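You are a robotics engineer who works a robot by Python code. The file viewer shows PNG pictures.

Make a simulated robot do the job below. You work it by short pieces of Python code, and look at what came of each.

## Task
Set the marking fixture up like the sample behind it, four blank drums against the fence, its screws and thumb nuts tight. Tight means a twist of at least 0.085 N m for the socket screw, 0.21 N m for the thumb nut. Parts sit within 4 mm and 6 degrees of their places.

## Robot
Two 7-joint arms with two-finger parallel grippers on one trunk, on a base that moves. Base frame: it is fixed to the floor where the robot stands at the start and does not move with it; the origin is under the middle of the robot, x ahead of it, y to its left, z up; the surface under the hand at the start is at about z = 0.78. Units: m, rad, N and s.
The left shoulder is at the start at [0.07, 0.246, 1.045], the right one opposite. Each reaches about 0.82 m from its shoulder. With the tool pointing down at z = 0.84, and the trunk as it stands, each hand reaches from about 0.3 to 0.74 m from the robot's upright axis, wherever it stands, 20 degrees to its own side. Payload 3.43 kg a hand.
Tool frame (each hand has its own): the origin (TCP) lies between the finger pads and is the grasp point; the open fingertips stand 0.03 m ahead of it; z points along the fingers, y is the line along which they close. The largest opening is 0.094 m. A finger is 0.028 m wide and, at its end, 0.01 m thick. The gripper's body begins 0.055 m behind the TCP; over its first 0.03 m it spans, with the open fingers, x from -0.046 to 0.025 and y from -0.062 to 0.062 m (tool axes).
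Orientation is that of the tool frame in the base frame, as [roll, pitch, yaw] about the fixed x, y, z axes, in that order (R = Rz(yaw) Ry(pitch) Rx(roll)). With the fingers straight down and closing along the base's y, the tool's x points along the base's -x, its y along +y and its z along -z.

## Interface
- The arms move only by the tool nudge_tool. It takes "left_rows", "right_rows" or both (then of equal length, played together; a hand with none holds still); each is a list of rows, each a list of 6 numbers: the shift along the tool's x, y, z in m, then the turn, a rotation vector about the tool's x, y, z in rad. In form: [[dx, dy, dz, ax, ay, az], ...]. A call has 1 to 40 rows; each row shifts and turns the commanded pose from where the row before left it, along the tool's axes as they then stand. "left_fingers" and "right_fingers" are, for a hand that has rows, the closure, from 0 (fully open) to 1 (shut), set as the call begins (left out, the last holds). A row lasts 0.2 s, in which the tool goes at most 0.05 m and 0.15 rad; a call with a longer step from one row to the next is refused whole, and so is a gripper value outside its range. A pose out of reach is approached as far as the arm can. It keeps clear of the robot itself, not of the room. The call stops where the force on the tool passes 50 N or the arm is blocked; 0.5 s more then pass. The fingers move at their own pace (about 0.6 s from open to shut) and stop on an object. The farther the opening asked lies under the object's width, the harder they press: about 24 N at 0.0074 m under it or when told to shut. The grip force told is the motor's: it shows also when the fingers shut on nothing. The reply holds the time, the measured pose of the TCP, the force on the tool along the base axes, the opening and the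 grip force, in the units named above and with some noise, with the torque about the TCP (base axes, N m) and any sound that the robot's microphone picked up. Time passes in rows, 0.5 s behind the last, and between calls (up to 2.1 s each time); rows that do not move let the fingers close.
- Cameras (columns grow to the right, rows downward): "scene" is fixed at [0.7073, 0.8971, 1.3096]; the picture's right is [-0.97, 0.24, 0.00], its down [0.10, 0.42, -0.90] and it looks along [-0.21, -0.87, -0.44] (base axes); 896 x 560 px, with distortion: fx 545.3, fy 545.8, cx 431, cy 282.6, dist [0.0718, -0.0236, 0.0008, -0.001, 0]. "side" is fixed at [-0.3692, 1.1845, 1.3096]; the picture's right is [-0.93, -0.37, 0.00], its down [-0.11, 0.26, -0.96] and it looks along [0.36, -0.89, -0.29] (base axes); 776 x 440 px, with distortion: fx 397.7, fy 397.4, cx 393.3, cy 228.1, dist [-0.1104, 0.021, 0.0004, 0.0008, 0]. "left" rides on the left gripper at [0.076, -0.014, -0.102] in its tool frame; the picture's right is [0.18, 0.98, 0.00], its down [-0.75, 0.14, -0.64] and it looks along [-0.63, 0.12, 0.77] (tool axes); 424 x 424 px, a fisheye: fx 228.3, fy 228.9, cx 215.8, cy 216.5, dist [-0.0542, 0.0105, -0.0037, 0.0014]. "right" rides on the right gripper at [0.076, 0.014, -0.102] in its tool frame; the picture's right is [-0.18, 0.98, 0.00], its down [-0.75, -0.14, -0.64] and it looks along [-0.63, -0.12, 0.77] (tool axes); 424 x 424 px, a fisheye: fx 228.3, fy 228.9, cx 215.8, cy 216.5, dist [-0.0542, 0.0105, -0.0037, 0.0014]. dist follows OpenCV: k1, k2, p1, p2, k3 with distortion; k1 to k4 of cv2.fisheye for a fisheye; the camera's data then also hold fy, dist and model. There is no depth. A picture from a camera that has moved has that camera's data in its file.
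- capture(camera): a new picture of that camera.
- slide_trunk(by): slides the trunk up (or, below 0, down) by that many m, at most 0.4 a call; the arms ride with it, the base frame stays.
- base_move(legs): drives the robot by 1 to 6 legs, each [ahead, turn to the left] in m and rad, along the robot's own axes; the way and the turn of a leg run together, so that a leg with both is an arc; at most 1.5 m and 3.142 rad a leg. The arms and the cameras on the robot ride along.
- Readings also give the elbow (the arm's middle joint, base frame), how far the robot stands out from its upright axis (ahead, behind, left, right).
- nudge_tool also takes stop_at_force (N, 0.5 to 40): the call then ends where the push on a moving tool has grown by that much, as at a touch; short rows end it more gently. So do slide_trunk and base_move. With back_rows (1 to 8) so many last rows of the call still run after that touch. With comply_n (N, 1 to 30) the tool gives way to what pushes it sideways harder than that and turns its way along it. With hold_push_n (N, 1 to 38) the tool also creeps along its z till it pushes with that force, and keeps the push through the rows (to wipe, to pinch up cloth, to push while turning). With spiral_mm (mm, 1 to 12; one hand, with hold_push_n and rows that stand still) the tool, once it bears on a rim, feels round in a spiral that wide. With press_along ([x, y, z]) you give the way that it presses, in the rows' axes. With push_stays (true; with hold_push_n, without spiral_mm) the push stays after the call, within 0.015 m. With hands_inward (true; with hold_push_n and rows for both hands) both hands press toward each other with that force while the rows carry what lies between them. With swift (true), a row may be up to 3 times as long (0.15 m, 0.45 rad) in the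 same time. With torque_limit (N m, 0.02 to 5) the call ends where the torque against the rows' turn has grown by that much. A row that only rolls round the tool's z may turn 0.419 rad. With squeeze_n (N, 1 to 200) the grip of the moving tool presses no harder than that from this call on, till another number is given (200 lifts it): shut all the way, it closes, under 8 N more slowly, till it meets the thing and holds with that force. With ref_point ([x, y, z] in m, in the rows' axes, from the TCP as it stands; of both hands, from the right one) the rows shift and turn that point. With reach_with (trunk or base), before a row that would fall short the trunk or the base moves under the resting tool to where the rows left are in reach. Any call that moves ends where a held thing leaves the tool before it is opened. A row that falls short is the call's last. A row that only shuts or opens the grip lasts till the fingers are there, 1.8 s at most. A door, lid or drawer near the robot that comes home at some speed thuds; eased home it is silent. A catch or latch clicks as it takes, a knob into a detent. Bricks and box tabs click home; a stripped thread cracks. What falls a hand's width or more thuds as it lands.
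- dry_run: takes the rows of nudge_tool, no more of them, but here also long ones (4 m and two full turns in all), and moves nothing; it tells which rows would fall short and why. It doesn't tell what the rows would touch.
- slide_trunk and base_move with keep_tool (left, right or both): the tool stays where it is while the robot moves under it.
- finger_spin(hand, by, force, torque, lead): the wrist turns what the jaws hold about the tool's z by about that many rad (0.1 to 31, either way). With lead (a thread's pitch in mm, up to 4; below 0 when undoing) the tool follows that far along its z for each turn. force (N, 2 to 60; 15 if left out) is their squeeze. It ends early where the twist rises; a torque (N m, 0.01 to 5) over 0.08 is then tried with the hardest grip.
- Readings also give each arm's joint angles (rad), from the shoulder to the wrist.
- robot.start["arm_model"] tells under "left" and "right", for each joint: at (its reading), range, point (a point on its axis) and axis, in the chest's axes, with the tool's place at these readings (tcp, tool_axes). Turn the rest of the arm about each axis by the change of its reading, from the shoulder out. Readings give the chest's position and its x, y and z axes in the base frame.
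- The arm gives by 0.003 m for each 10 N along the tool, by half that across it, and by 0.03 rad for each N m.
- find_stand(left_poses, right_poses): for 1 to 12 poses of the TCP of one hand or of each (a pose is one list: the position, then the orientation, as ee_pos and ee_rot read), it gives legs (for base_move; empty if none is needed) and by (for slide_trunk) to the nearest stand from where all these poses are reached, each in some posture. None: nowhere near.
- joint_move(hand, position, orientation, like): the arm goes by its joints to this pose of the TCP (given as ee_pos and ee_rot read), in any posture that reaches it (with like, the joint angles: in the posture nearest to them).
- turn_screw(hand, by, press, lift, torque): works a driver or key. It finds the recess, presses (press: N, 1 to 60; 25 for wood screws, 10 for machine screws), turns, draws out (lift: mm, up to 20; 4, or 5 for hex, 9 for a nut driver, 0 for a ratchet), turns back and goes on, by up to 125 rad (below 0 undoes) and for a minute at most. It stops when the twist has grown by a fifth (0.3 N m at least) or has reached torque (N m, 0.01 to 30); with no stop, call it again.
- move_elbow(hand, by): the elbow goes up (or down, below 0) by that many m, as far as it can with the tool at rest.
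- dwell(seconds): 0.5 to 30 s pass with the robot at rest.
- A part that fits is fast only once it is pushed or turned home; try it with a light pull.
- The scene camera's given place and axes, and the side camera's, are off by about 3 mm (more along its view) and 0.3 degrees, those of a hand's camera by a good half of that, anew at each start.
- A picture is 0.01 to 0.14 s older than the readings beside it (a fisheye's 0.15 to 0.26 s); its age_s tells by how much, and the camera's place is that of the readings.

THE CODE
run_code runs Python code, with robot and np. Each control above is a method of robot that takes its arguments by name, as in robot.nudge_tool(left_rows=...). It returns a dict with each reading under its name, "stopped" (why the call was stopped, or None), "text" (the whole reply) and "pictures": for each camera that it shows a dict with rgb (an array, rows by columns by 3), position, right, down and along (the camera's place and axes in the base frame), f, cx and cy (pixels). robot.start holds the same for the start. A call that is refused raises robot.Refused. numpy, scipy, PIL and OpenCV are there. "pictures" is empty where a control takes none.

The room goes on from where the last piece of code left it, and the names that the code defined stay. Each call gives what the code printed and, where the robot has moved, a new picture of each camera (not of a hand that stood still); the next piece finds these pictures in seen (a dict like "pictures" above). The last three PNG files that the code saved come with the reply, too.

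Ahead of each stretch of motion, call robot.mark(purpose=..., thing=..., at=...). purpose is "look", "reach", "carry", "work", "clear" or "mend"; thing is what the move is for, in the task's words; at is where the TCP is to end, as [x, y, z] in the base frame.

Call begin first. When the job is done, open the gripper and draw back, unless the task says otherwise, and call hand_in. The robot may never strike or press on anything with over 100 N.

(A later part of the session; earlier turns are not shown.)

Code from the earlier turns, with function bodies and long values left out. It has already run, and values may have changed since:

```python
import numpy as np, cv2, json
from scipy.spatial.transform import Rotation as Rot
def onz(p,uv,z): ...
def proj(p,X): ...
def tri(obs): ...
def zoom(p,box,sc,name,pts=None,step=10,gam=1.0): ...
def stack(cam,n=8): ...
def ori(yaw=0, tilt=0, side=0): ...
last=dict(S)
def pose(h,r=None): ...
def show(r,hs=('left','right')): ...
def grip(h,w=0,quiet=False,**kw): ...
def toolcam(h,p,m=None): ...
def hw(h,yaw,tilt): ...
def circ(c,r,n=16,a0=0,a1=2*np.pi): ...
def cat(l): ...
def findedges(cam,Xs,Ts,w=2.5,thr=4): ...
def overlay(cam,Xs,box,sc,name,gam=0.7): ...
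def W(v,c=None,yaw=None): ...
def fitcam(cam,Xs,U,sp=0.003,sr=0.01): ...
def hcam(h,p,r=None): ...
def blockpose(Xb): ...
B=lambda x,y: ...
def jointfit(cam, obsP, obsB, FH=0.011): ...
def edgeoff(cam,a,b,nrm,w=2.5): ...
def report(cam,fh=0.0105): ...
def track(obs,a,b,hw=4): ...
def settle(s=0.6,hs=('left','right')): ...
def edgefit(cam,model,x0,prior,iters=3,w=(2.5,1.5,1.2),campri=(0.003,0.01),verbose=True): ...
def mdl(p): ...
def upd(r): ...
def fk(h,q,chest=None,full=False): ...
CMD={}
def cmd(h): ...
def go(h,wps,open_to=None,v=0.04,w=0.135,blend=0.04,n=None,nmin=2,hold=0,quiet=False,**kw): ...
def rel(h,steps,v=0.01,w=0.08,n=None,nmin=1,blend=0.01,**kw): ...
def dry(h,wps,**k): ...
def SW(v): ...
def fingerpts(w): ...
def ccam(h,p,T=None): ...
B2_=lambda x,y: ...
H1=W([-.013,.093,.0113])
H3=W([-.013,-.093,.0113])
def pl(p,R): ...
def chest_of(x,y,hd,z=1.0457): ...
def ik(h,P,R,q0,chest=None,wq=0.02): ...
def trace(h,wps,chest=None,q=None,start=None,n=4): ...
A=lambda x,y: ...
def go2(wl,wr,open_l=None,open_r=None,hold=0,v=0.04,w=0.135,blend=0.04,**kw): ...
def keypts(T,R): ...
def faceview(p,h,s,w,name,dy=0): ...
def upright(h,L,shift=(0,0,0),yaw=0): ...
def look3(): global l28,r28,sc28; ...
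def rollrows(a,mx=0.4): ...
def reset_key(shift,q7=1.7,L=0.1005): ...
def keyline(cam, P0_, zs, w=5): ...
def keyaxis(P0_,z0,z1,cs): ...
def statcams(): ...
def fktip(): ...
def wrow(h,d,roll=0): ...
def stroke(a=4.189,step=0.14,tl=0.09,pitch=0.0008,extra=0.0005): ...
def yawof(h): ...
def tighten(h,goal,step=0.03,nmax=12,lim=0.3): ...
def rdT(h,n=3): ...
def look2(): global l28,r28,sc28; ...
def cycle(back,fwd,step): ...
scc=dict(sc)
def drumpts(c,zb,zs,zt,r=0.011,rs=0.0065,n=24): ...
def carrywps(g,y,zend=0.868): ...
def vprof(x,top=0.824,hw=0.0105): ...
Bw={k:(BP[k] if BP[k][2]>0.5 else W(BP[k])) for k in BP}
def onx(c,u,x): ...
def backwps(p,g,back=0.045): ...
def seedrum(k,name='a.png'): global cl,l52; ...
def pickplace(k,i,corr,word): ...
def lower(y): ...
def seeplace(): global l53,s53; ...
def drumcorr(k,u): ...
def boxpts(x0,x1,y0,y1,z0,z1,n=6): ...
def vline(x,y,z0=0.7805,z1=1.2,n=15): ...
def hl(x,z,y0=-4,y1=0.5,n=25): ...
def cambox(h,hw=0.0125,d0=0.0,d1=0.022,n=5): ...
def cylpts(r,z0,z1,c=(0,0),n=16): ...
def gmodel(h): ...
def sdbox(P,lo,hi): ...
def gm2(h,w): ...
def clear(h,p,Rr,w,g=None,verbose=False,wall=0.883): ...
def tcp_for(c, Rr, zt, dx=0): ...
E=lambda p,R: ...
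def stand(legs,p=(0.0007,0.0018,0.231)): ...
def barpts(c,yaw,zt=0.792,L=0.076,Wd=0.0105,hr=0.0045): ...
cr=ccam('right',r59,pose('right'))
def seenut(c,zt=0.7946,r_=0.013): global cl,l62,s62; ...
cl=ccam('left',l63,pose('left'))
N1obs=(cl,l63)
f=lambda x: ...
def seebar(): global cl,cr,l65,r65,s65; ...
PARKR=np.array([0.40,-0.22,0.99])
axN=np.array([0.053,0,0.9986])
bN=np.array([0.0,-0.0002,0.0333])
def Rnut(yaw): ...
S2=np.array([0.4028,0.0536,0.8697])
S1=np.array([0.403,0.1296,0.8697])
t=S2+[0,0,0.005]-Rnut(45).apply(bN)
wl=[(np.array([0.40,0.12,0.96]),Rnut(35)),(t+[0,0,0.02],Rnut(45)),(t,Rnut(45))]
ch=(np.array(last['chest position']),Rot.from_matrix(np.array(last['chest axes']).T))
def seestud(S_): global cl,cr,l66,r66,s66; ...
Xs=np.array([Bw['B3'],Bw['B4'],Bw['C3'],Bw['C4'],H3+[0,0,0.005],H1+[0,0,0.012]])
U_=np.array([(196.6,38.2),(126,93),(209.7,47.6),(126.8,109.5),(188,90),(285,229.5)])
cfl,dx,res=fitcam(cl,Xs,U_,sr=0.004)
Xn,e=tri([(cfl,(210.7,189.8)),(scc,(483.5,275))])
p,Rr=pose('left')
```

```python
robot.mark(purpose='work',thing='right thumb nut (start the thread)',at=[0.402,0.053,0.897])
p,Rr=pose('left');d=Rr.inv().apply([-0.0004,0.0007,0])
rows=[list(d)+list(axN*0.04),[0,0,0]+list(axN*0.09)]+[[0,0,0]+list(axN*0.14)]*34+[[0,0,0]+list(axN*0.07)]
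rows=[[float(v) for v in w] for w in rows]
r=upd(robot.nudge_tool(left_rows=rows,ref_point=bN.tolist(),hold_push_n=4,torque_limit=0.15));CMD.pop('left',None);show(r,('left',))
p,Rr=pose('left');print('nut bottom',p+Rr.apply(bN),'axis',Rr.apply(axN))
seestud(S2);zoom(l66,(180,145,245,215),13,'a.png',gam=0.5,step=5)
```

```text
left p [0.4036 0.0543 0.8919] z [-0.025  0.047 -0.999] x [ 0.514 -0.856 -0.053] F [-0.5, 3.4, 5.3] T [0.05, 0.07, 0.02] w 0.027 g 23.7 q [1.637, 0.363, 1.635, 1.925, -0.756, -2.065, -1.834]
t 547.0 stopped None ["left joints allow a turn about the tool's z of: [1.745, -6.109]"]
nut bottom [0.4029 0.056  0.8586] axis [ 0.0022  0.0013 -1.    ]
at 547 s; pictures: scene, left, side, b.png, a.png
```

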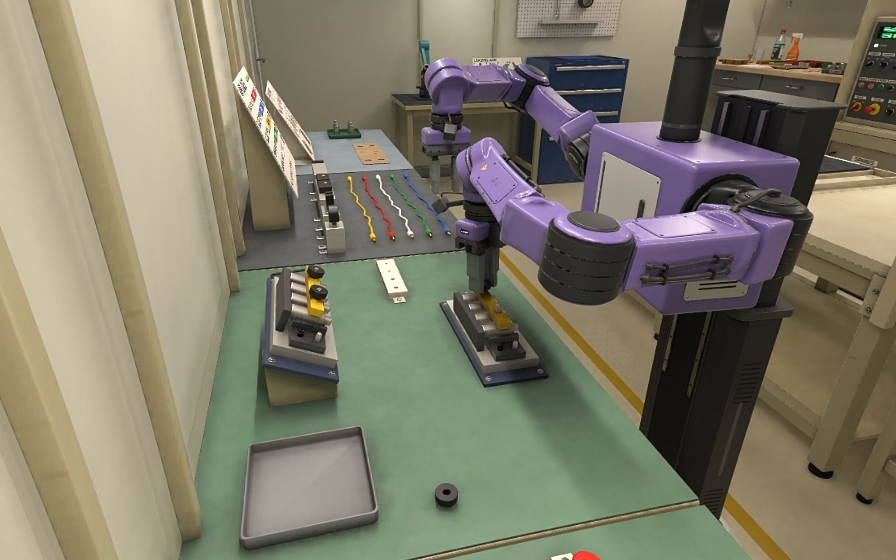

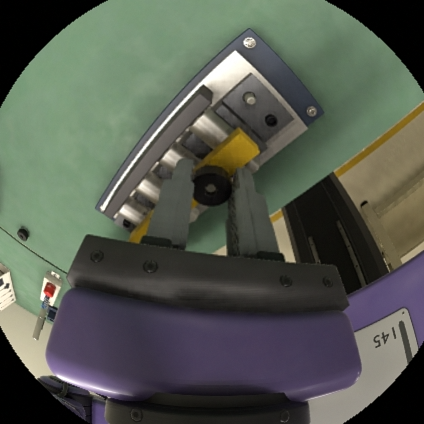

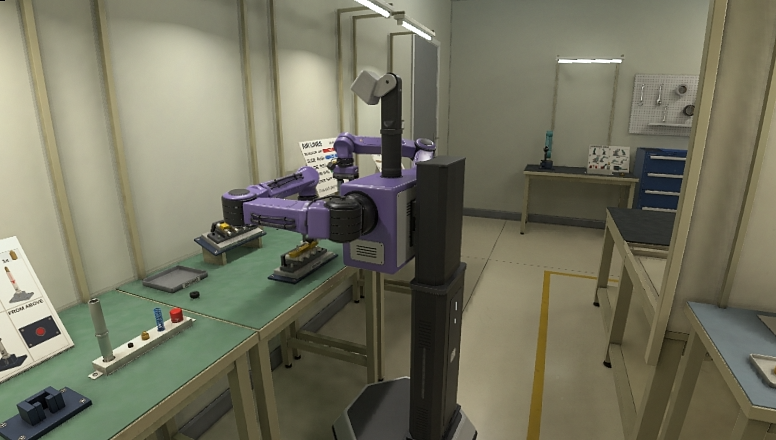

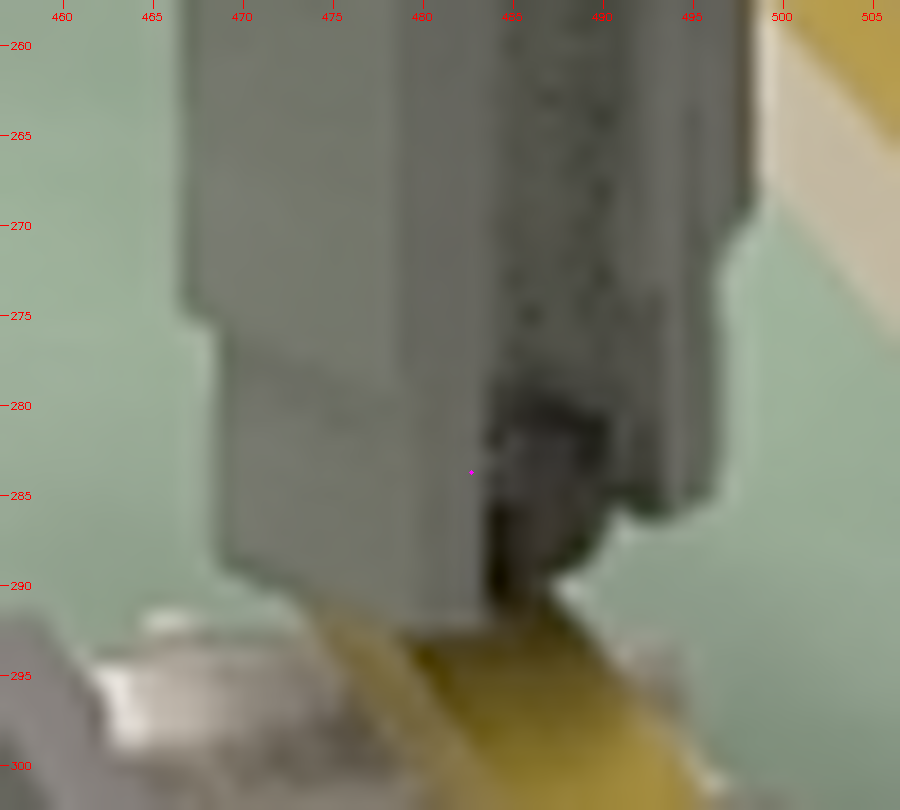

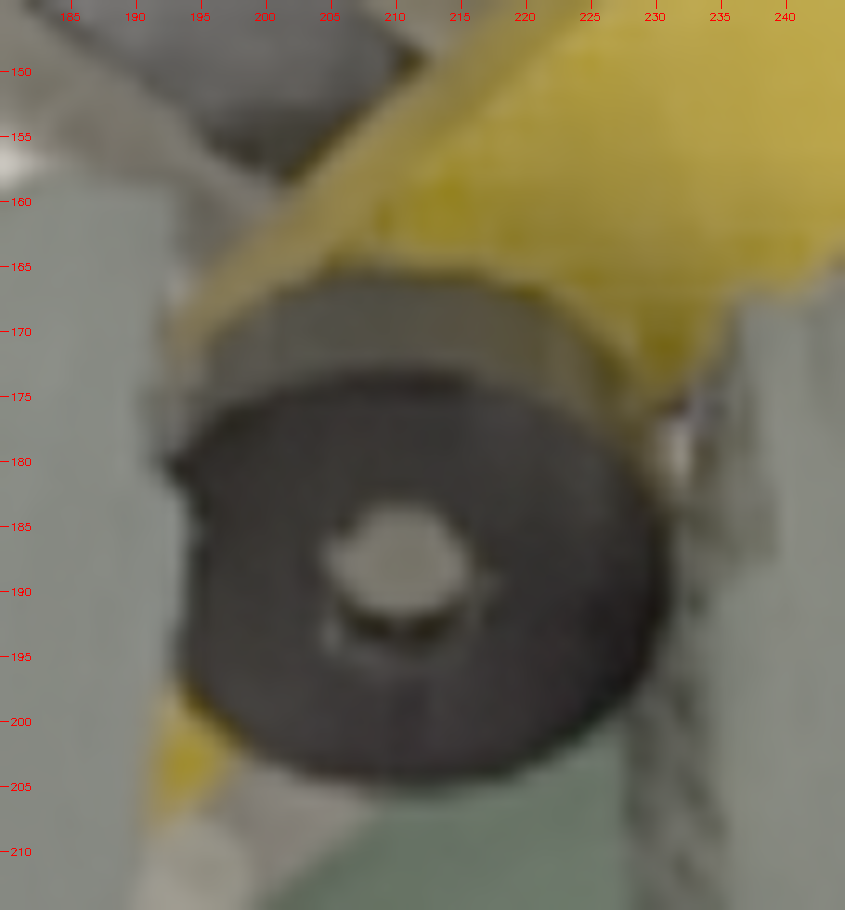

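```python
robot.mark(purpose='work',thing='right thumb nut (spin down and tighten)',at=[0.403,0.054,0.887])
p,Rr=pose('left');dn=Rr.inv().apply([0,0,-1]);rv=np.cross([0,0,1],dn);print(rv)
c_=np.array([-0.0004,-0.0002,0.025]);dl=Rr.inv().apply([0,0.0007,0.0008])
sh=c_-Rot.from_rotvec(rv).apply([0,0,0.025])+dl
rows=[[0.]*6,[float(v) for v in np.r_[sh,rv]]]+rollrows(-4.2)+[[0.]*6]*2
r=upd(robot.nudge_tool(left_rows=rows,left_fingers=1-0.037/0.094));show(r,('left',))
seestud(S2);tcl=toolcam('left',l66);zoom(l66,(170,145,255,215),11,'a.png',gam=0.5,step=5,pts=proj(tcl,np.vstack([cylpts(0.0135,0.0195,0.0195),[[0,0,0.0195]]])))
```

```text
[-0.0026  0.053   0.    ]
left p [0.4023 0.0533 0.8919] z [-0.002  0.005 -1.   ] x [-0.999 -0.034  0.002] F [-0.5, 0.2, -0.8] T [0.01, 0.02, 0.0] w 0.0371 g 0.1 q [2.473, 0.134, 0.916, 1.972, -0.438, -1.129, 1.653]
t 550.7 stopped None ["left joints allow a turn about the tool's z of: [5.934, -2.094]"]
at 551 s; pictures: scene, left, side, b.png, a.png
```

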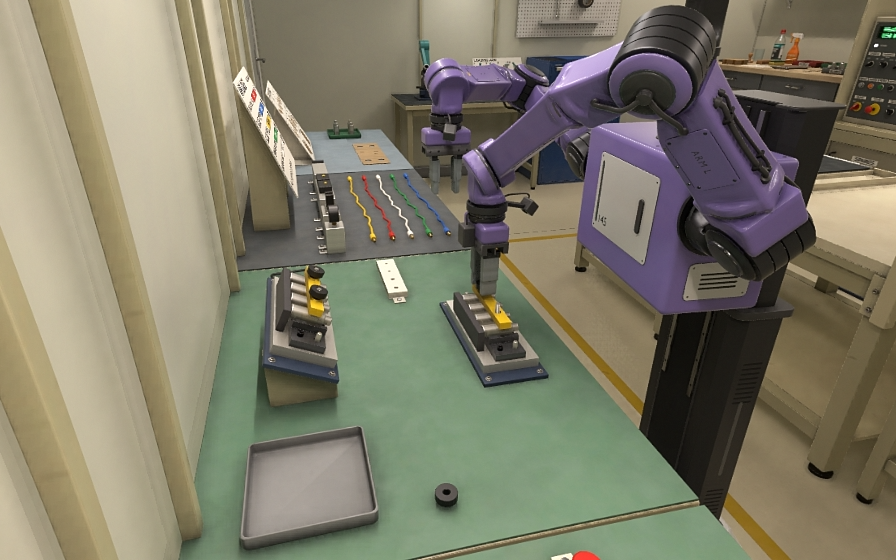

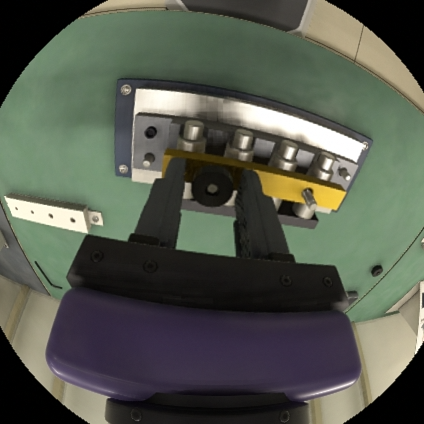

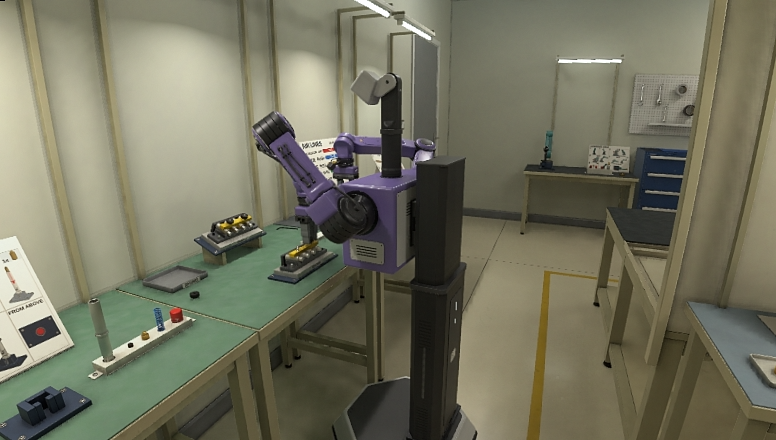

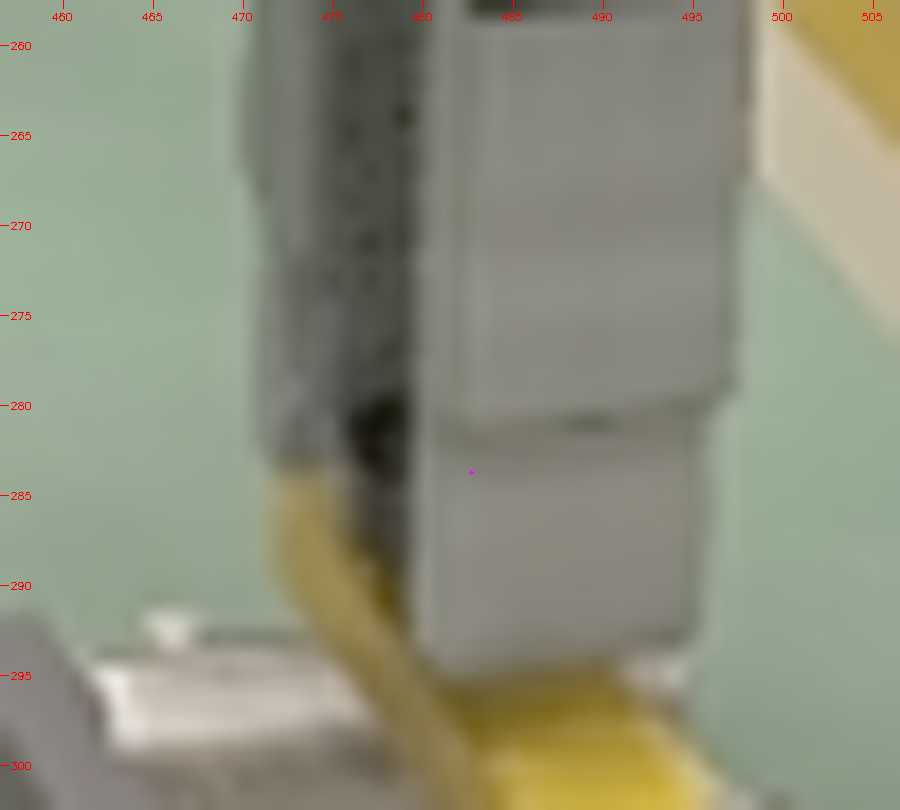

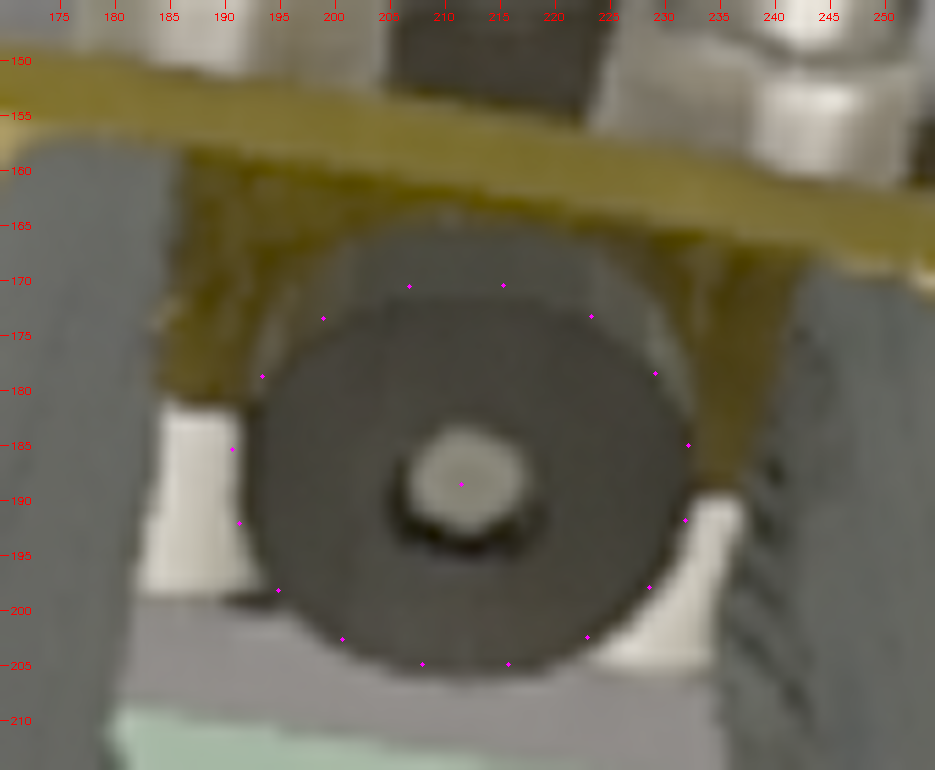

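```python
r=upd(robot.nudge_tool(left_rows=[[-0.0003,0.0008,0,0,0,0]]))
r=upd(robot.finger_spin(hand='left',by=28,force=15,torque=0.3,lead=1.25));print(r['text'])
seestud(S2);tcl=toolcam('left',l66);zoom(l66,(170,145,255,215),11,'a.png',gam=0.5,step=5,pts=proj(tcl,np.vstack([cylpts(0.0135,0.0195,0.0195),[[0,0,0.0195]]])))
```

```text
time: 612.0
left_ee_pos: [0.4028, 0.0557, 0.8908]
left_ee_rot: [-3.139, 0.004, -2.25]
left_ft_force: [-0.5, -0.9, 0.1]
left_mean force: [0.15, 0.02, 0.35]
left_torque: [0.0, 0.01, -0.01]
left_width: 0.0424
left_finger_force: 0.1
left_joint angles: [1.55, 0.394, 1.719, 1.981, -0.81, -2.114, -3.009]
left_elbow: [0.4007, 0.3893, 1.0333]
right_ee_pos: [0.4008, -0.2213, 0.9912]
right_ee_rot: [3.141, -0.004, 1.571]
right_ft_force: [-0.2, -0.1, -0.4]
right_mean force: [0.14, -0.05, 0.12]
right_torque: [0.02, 0.0, 0.01]
right_width: 0.0347
right_finger_force: 0.1
right_joint angles: [2.656, 1.183, 0.853, 2.136, 1.363, 2.026, -1.482]
right_elbow: [0.1423, -0.432, 1.1395]
trunk travel left (down, up): [-0.62, 0.22]
robot x, y, heading: [0.027, 0.0843, -0.07]
stands out: [0.446, 0.272, 0.39, 0.582]
chest position: [0.0301, 0.0824, 1.0352]
chest axes: [[0.9976, -0.0687, -0.0001], [0.0687, 0.9976, 0.0001], [0.0001, -0.0001, 1.0]]
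fingers rolled: 21.118
strokes: 7
at 612 s; pictures: scene, left, side, b.png, a.png
```

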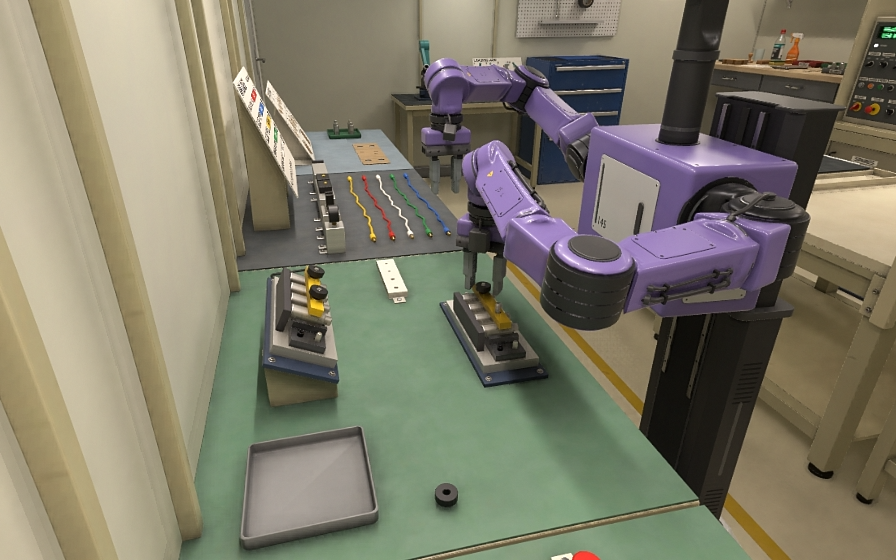

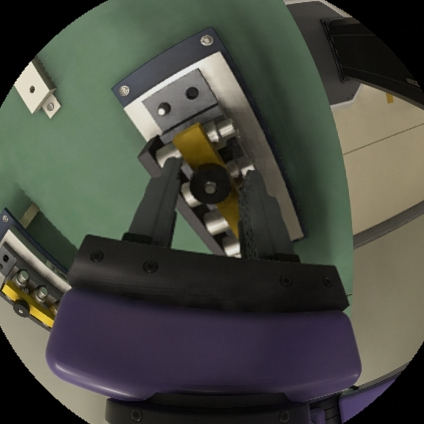

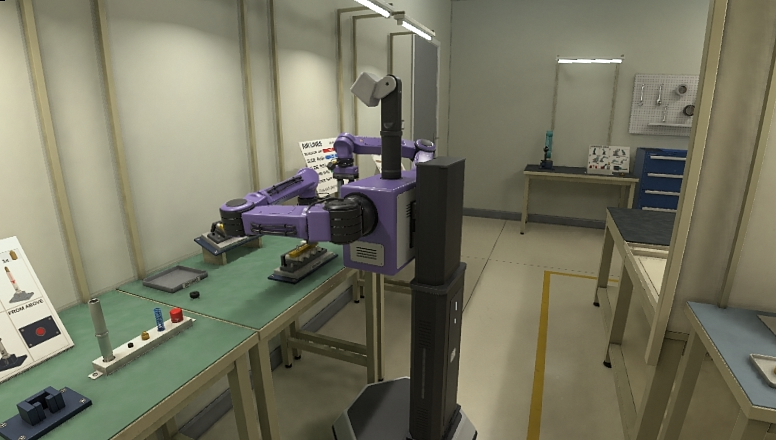

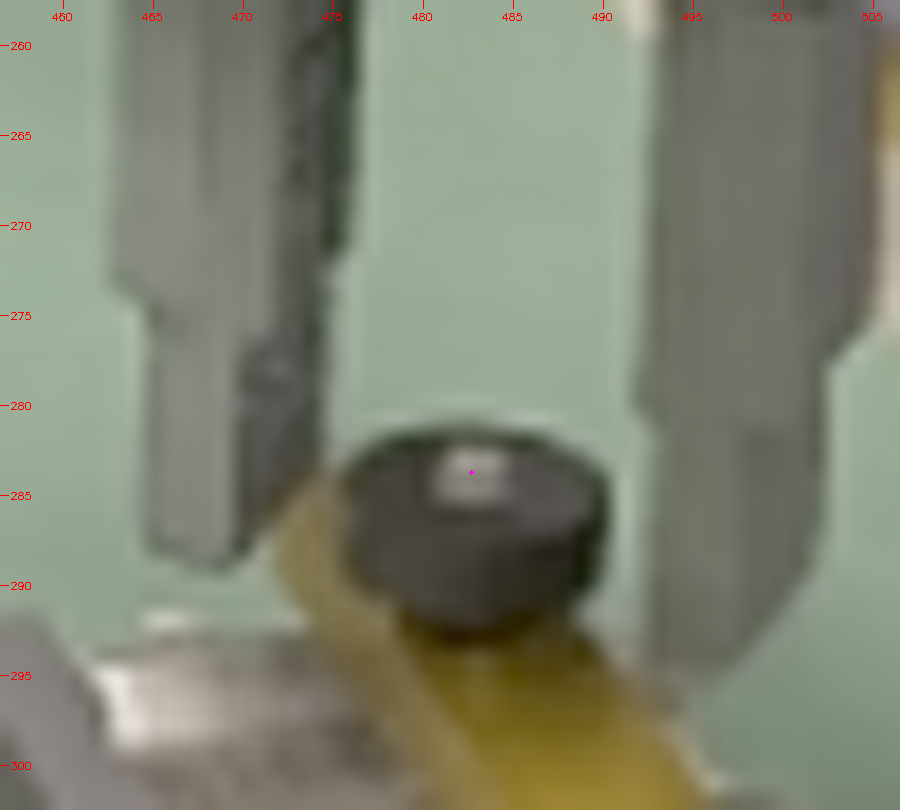

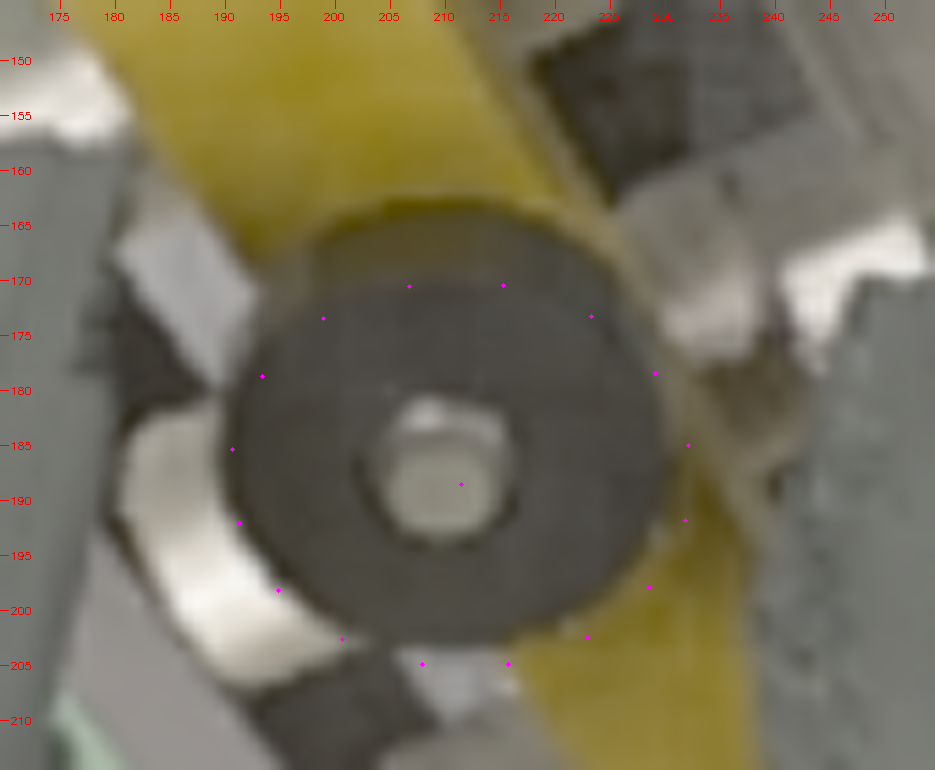

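```python
print(tri([(cl,(209.8,186.8)),(scc,(482.8,285))]))
rows=[[0.0005,-0.0005,0.002,0,0,0]]+rollrows(-4.7)+[[0.]*6]
r=upd(robot.nudge_tool(left_rows=rows,left_fingers=1-0.037/0.094));show(r,('left',))
r=grip('left',0,squeeze_n=200)
y0=yawof('left')
r=upd(robot.nudge_tool(left_rows=[[0,0,0.00002,0,0,0.05]]+[[0,0,0.00002,0,0,0.1]]*12,torque_limit=0.2));show(r,('left',))
print('turn',(y0-yawof('left'))%(2*np.pi))
```

```text
(array([0.4037, 0.0558, 0.8684]), [array([ 0.6, -0.1]), array([-0.2, -0. ])])
left p [0.4034 0.0556 0.887 ] z [ 0.006  0.004 -1.   ] x [-0.772  0.636 -0.002] F [-1.3, 0.0, 0.5] T [-0.01, 0.05, -0.01] w 0.0371 g 0.0 q [2.475, 0.138, 0.916, 1.977, -0.449, -1.127, 0.939]
t 615.3 stopped None ["left joints allow a turn about the tool's z of: [5.061, -2.443]"]
left p [0.4031 0.0554 0.8871] z [ 0.005  0.004 -1.   ] x [-0.77   0.638 -0.001] F [-1.4, -0.2, -0.3] T [-0.02, -0.01, 0.02] w 0.0271 g 24.3 q [2.475, 0.138, 0.918, 1.977, -0.449, -1.127, 0.937]
t 616.3 stopped None ["left joints allow a turn about the tool's z of: [5.061, -2.443]"]
left p [0.4029 0.0553 0.887 ] z [ 0.001  0.008 -1.   ] x [0.356 0.935 0.008] F [-0.9, 1.1, 0.5] T [0.01, -0.01, 0.13] w 0.0271 g 23.9 q [2.21, 0.291, 1.134, 1.974, -0.663, -1.388, -0.035]
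t 620.1 stopped None ["left joints allow a turn about the tool's z of: [3.84, -3.665]"]
turn 1.243
at 620 s; pictures: scene, left, side
```

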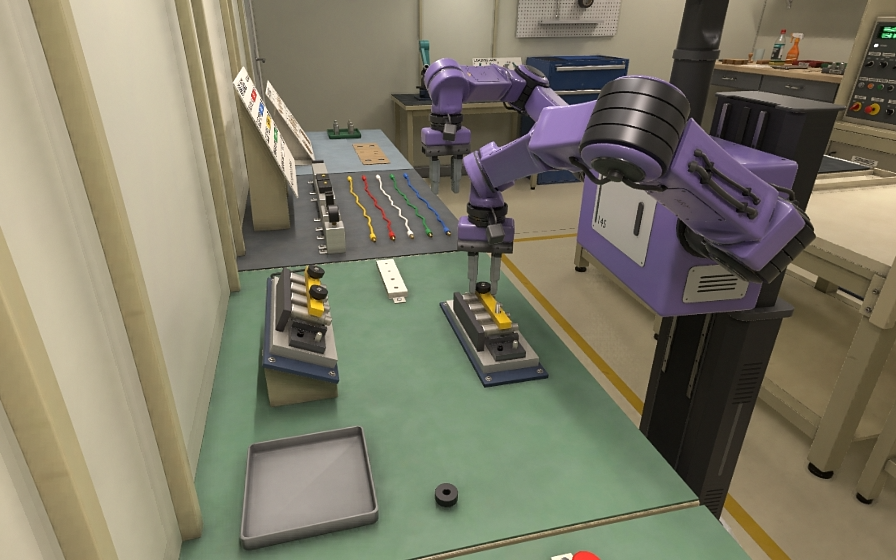

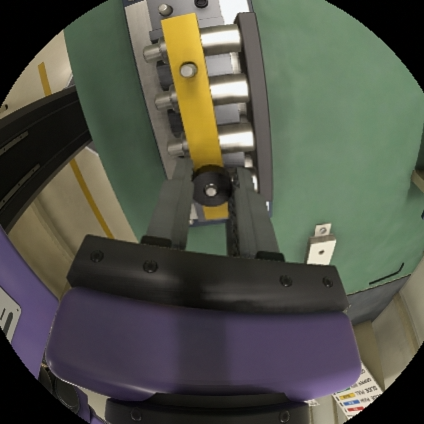

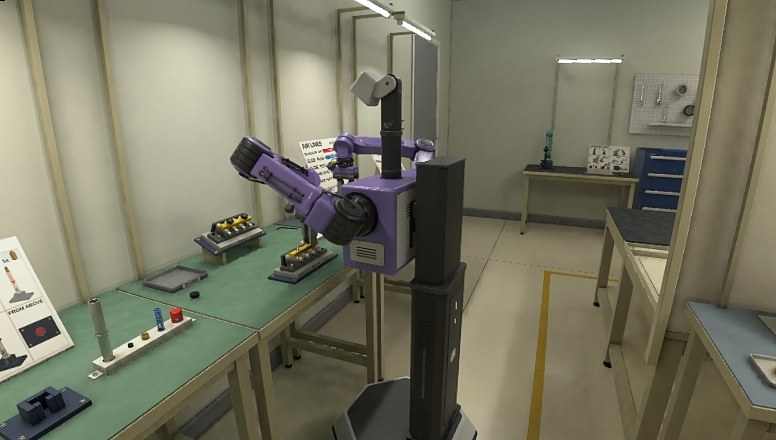

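```python
def wrench(n=5,goal=0.3,step=0.06,k=4,lim=0.4):
    y0=yawof('left')
    for i in range(n):
        r=upd(robot.nudge_tool(left_rows=[[0,0,0,0,0,step]]*k,torque_limit=lim))
        print(i,'turn %.3f'%((y0-yawof('left'))%(2*np.pi)),r['left_ee_pos'],'T',r['left_torque'],'F',r['left_ft_force'],'w',r['left_width'],'q7',r['left_joint angles'][6],r['stopped'],[l for l in r['text'].split('\n') if 'sound' in l or 'crack' in l])
        if r['stopped'] or r['left_torque'][2]>=goal: break
    return r
r=wrench(5)
l67=stack('left');zoom(l67,(170,145,255,215),11,'a.png',gam=0.5,step=5)
```

```text
0 turn 0.241 [0.4029, 0.0554, 0.8871] T [0.01, 0.04, 0.14] F [-4.2, 0.4, -2.4] w 0.0271 q7 -0.227 None []
1 turn 0.484 [0.4031, 0.0557, 0.8873] T [0.08, 0.05, 0.12] F [-3.1, 1.9, -1.7] w 0.0267 q7 -0.442 None []
2 turn 0.722 [0.4034, 0.0557, 0.8875] T [-0.08, -0.04, 0.18] F [-1.2, -0.2, 0.1] w 0.0263 q7 -0.635 None []
3 turn 0.956 [0.4035, 0.0557, 0.8875] T [0.09, 0.04, 0.21] F [-0.2, -0.4, -0.1] w 0.0263 q7 -0.843 None []
4 turn 1.196 [0.4036, 0.0555, 0.8875] T [0.04, 0.02, 0.24] F [-0.6, 0.2, -0.3] w 0.0262 q7 -1.044 None []
at 626 s; pictures: scene, left, side, a.png
```

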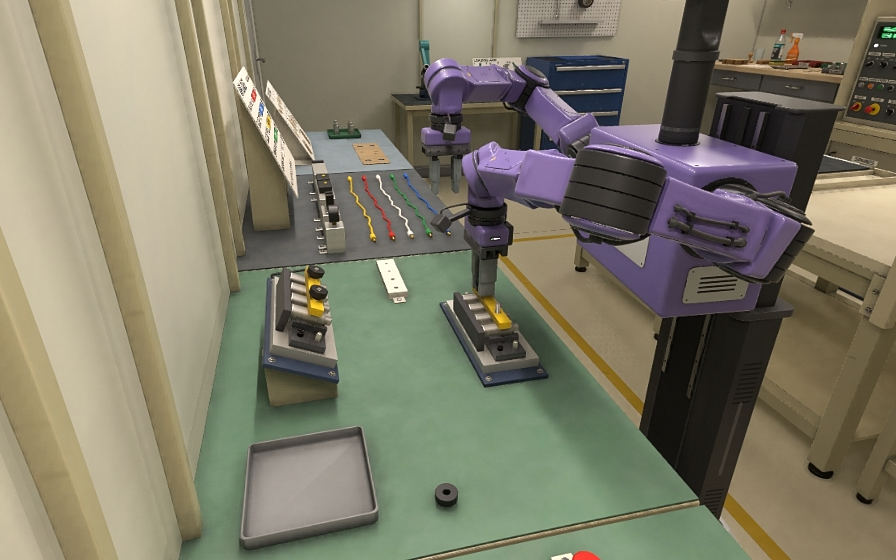

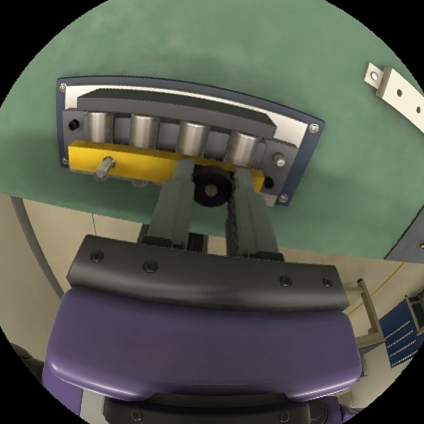

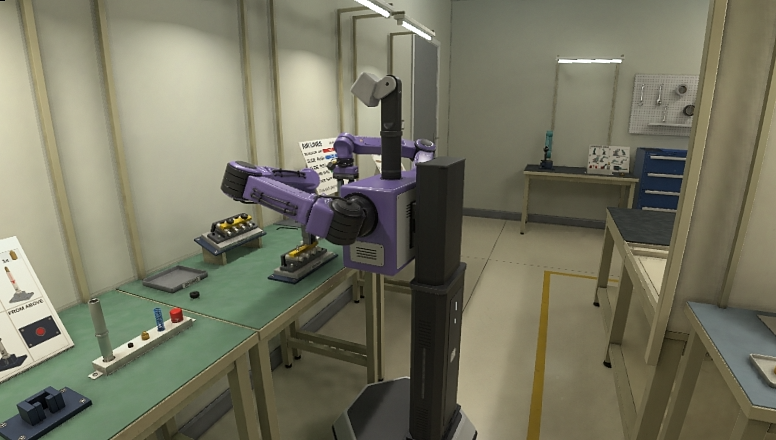

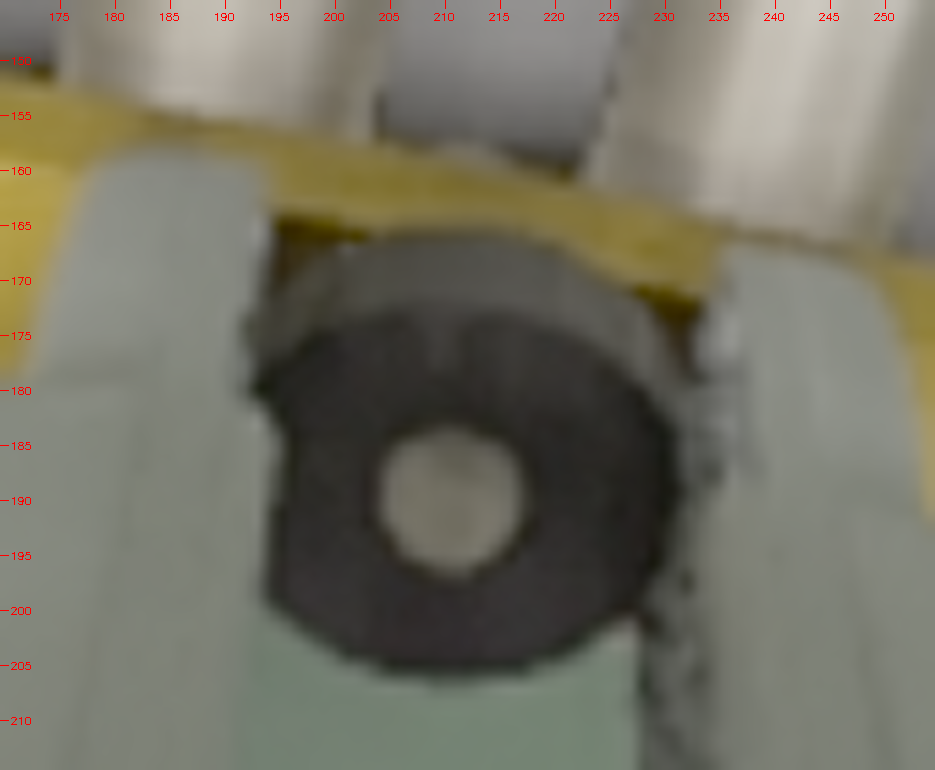

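```python
r=wrench(4,goal=0.33)
```

```text
0 turn 0.241 [0.4037, 0.0554, 0.8875] T [0.04, -0.03, 0.24] F [-0.7, 0.0, -1.6] w 0.0262 q7 -1.246 None []
1 turn 0.486 [0.4037, 0.0552, 0.8875] T [-0.02, -0.02, 0.32] F [-0.3, 0.8, -0.3] w 0.0262 q7 -1.463 None []
2 turn 0.724 [0.4032, 0.0539, 0.8885] T [-0.09, 0.02, 0.36] F [-1.0, 0.9, 0.6] w 0.0262 q7 -1.665 None []
at 630 s; pictures: scene, left, side
```

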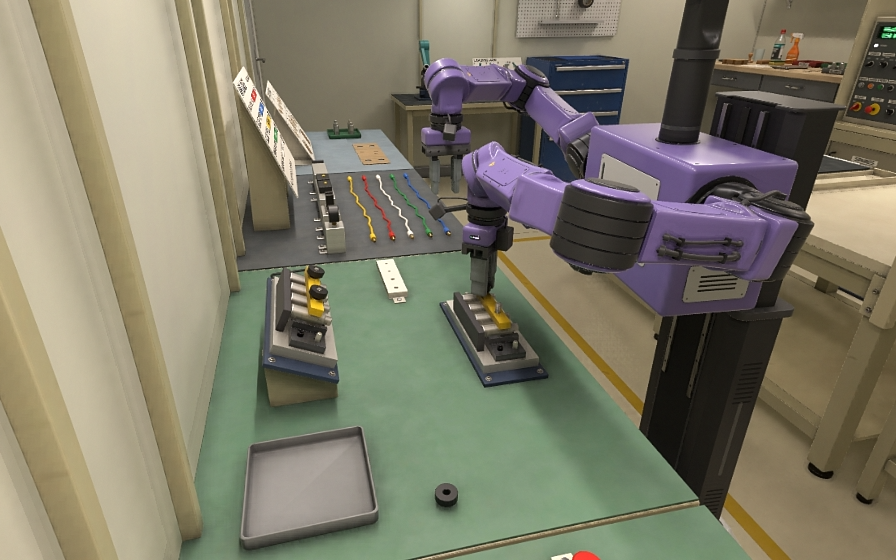

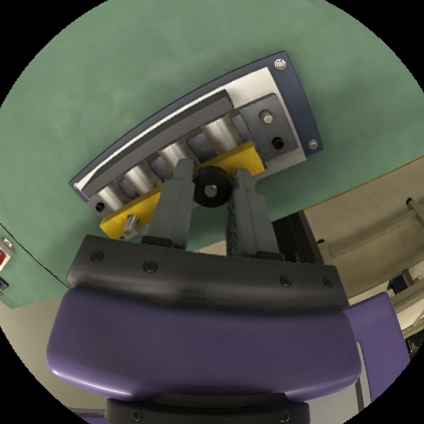

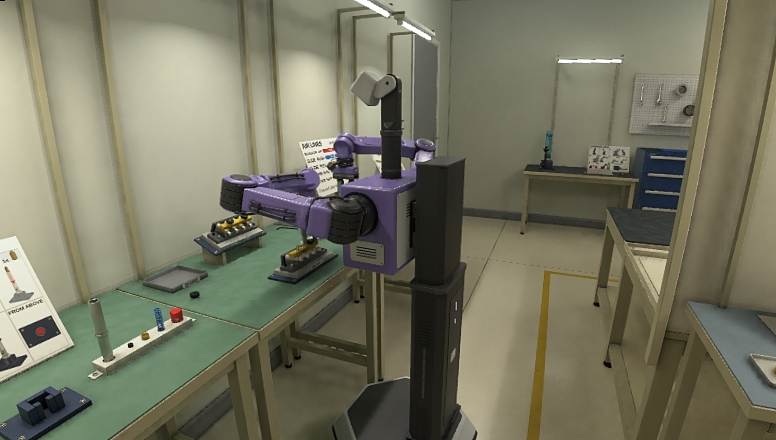

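```python
X,e=tri([(N1obs[0],(276,150.9)),(scc,(446,491.7))]);print(X,e);N1=np.array([X[0],X[1],0.7946])
robot.mark(purpose='clear',thing='right thumb nut',at=[0.403,0.054,0.93])
r=grip('left',0.04)
CMD.pop('left',None);p,Rr=pose('left');xx=Rr.apply([1,0,0]);yw=np.degrees(np.arctan2(-xx[1],-xx[0]));yw=yw-360 if yw>0 else yw;print(yw)
robot.mark(purpose='reach',thing='second thumb nut',at=[N1[0],N1[1],0.814])
wl=[(p+[0,0,0.045],ori(yw+8)),(np.array([0.46,0.2,0.95]),ori(yw+60)),(np.array([0.56,0.40,0.91]),ori(-100)),(np.array([N1[0],N1[1],0.85]),ori(-90))]
trace('left',wl,ch)
r=go('left',wl,hold=3,blend=0.025,w=0.145)
seenut(N1,r_=0.0135)
```

```text
[0.5737 0.4296 0.7928] [array([-0.1,  0.2]), array([0.3, 0.1])]
left p [0.4027 0.056  0.889 ] z [ 0.001  0.006 -1.   ] x [ 0.749 -0.662 -0.003] F [0.1, -0.4, -0.6] T [0.02, -0.01, 0.0] w 0.0402 g 0.1 q [1.815, 0.393, 1.477, 1.974, -0.805, -1.799, -1.674]
t 631.2 stopped None ["left joints allow a turn about the tool's z of: [1.92, -5.585]"]
-221.4821443674716
left [0.4027 0.056  0.934 ] err mm 0.0 worst 0.0 ang 0.000 [ 1.93  0.41  1.49  1.95 -0.67 -1.83 -1.56] elbow [0.38 0.39 1.13]
left [0.46 0.2  0.95] err mm 0.0 worst 0.0 ang 0.000 [ 2.12  0.83  1.27  2.04 -0.61 -1.84 -1.02] elbow [0.32 0.5  1.15]
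left [0.56 0.4  0.91] err mm 0.0 worst 0.0 ang 0.000 [ 2.14  1.12  1.04  1.71 -0.75 -1.85 -0.57] elbow [0.27 0.56 1.11]
left [0.5737 0.4296 0.85  ] err mm 0.0 worst 0.0 ang 0.000 [ 2.03  1.13  1.    1.64 -0.88 -1.69 -0.55] elbow [0.27 0.56 1.09]
left p [0.5706 0.4295 0.8473] z [ 0.003 -0.002 -1.   ] x [-0.005  1.    -0.002] F [-0.3, -0.1, 0.0] T [-0.01, 0.01, 0.03] w 0.0402 g 0.2 q [2.042, 1.136, 0.96, 1.656, -0.894, -1.649, -0.559]
t 635.6 stopped None ["left joints allow a turn about the tool's z of: [2.443, -4.887]"]
pred [216.0451 165.4192]
at 636 s; pictures: scene, left, side, a.png
```

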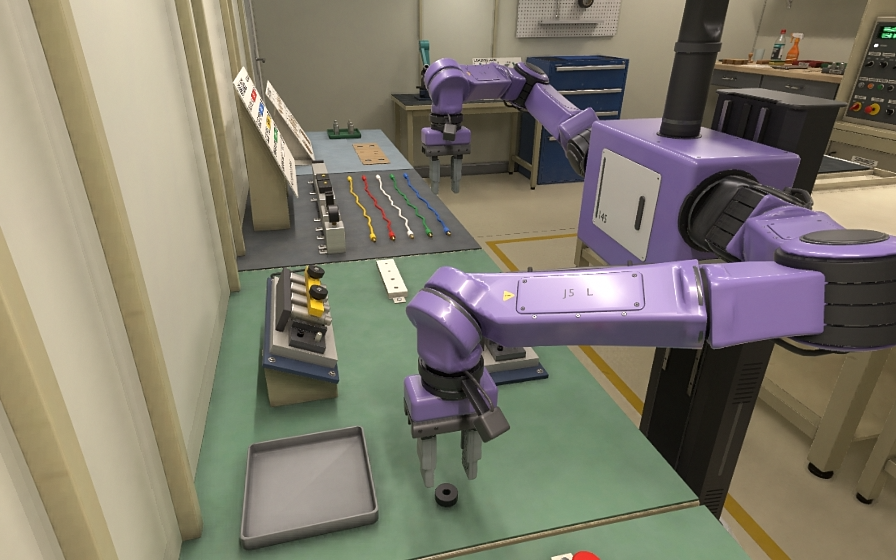

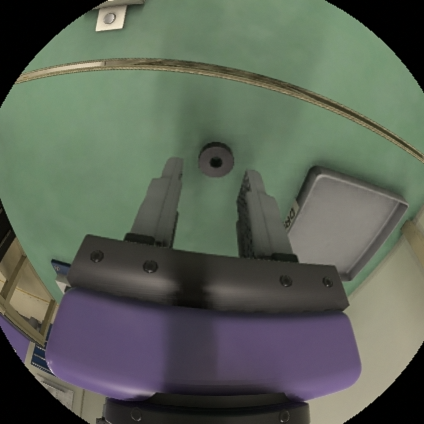

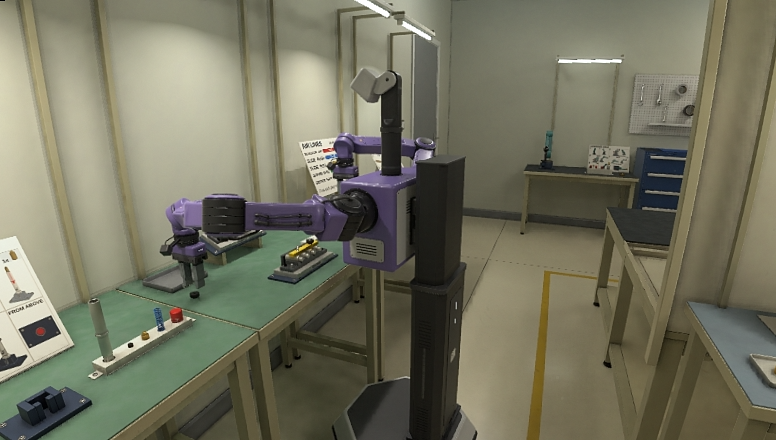

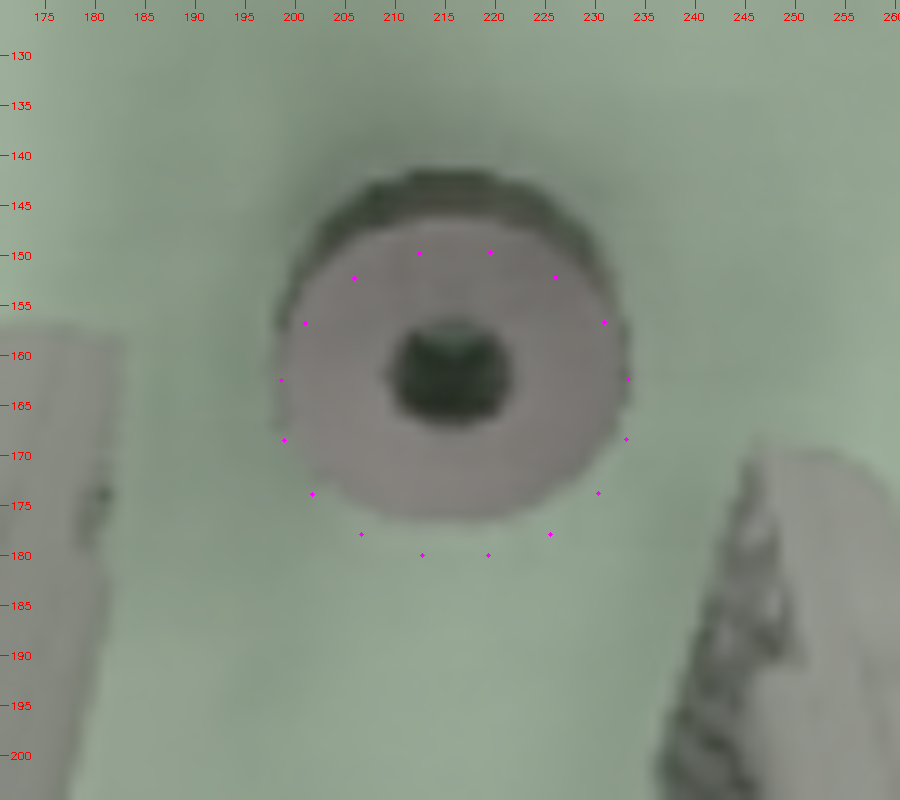

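```python
X=onz(cl,(215.7,162),0.7942);p,Rr=cmd('left');m=pose('left')[0];off=p-m;print(X,off)
g=np.array([X[0],X[1],0.8138])+Rr.apply([0,0.0004,0])+off
r=go('left',[(g+[0,0,0.016],Rr),(g,Rr)],v=0.008,blend=0.008,hold=2)
l68=stack('left');tcl=toolcam('left',l68);zoom(l68,(170,145,255,215),11,'a.png',gam=0.5,step=5,pts=proj(tcl,np.vstack([cylpts(0.0135,0.0195,0.0195),[[0,0,0.0195]]])))
s68=stack('scene');scc['rgb']=s68['rgb'];zoom(scc,(405,450,490,525),10,'b.png',gam=0.6)
```

```text
[0.5729 0.4323 0.7942] [0.0031 0.0001 0.0027]
left p [0.5752 0.4305 0.8147] z [ 0.001  0.    -1.   ] x [-0.002  1.     0.   ] F [-0.3, 0.2, 0.4] T [-0.03, -0.02, 0.01] w 0.0402 g 0.2 q [1.972, 1.117, 0.956, 1.627, -0.946, -1.566, -0.604]
t 637.5 stopped None ["left joints allow a turn about the tool's z of: [2.443, -4.887]"]
at 638 s; pictures: scene, left, side, a.png, b.png
```

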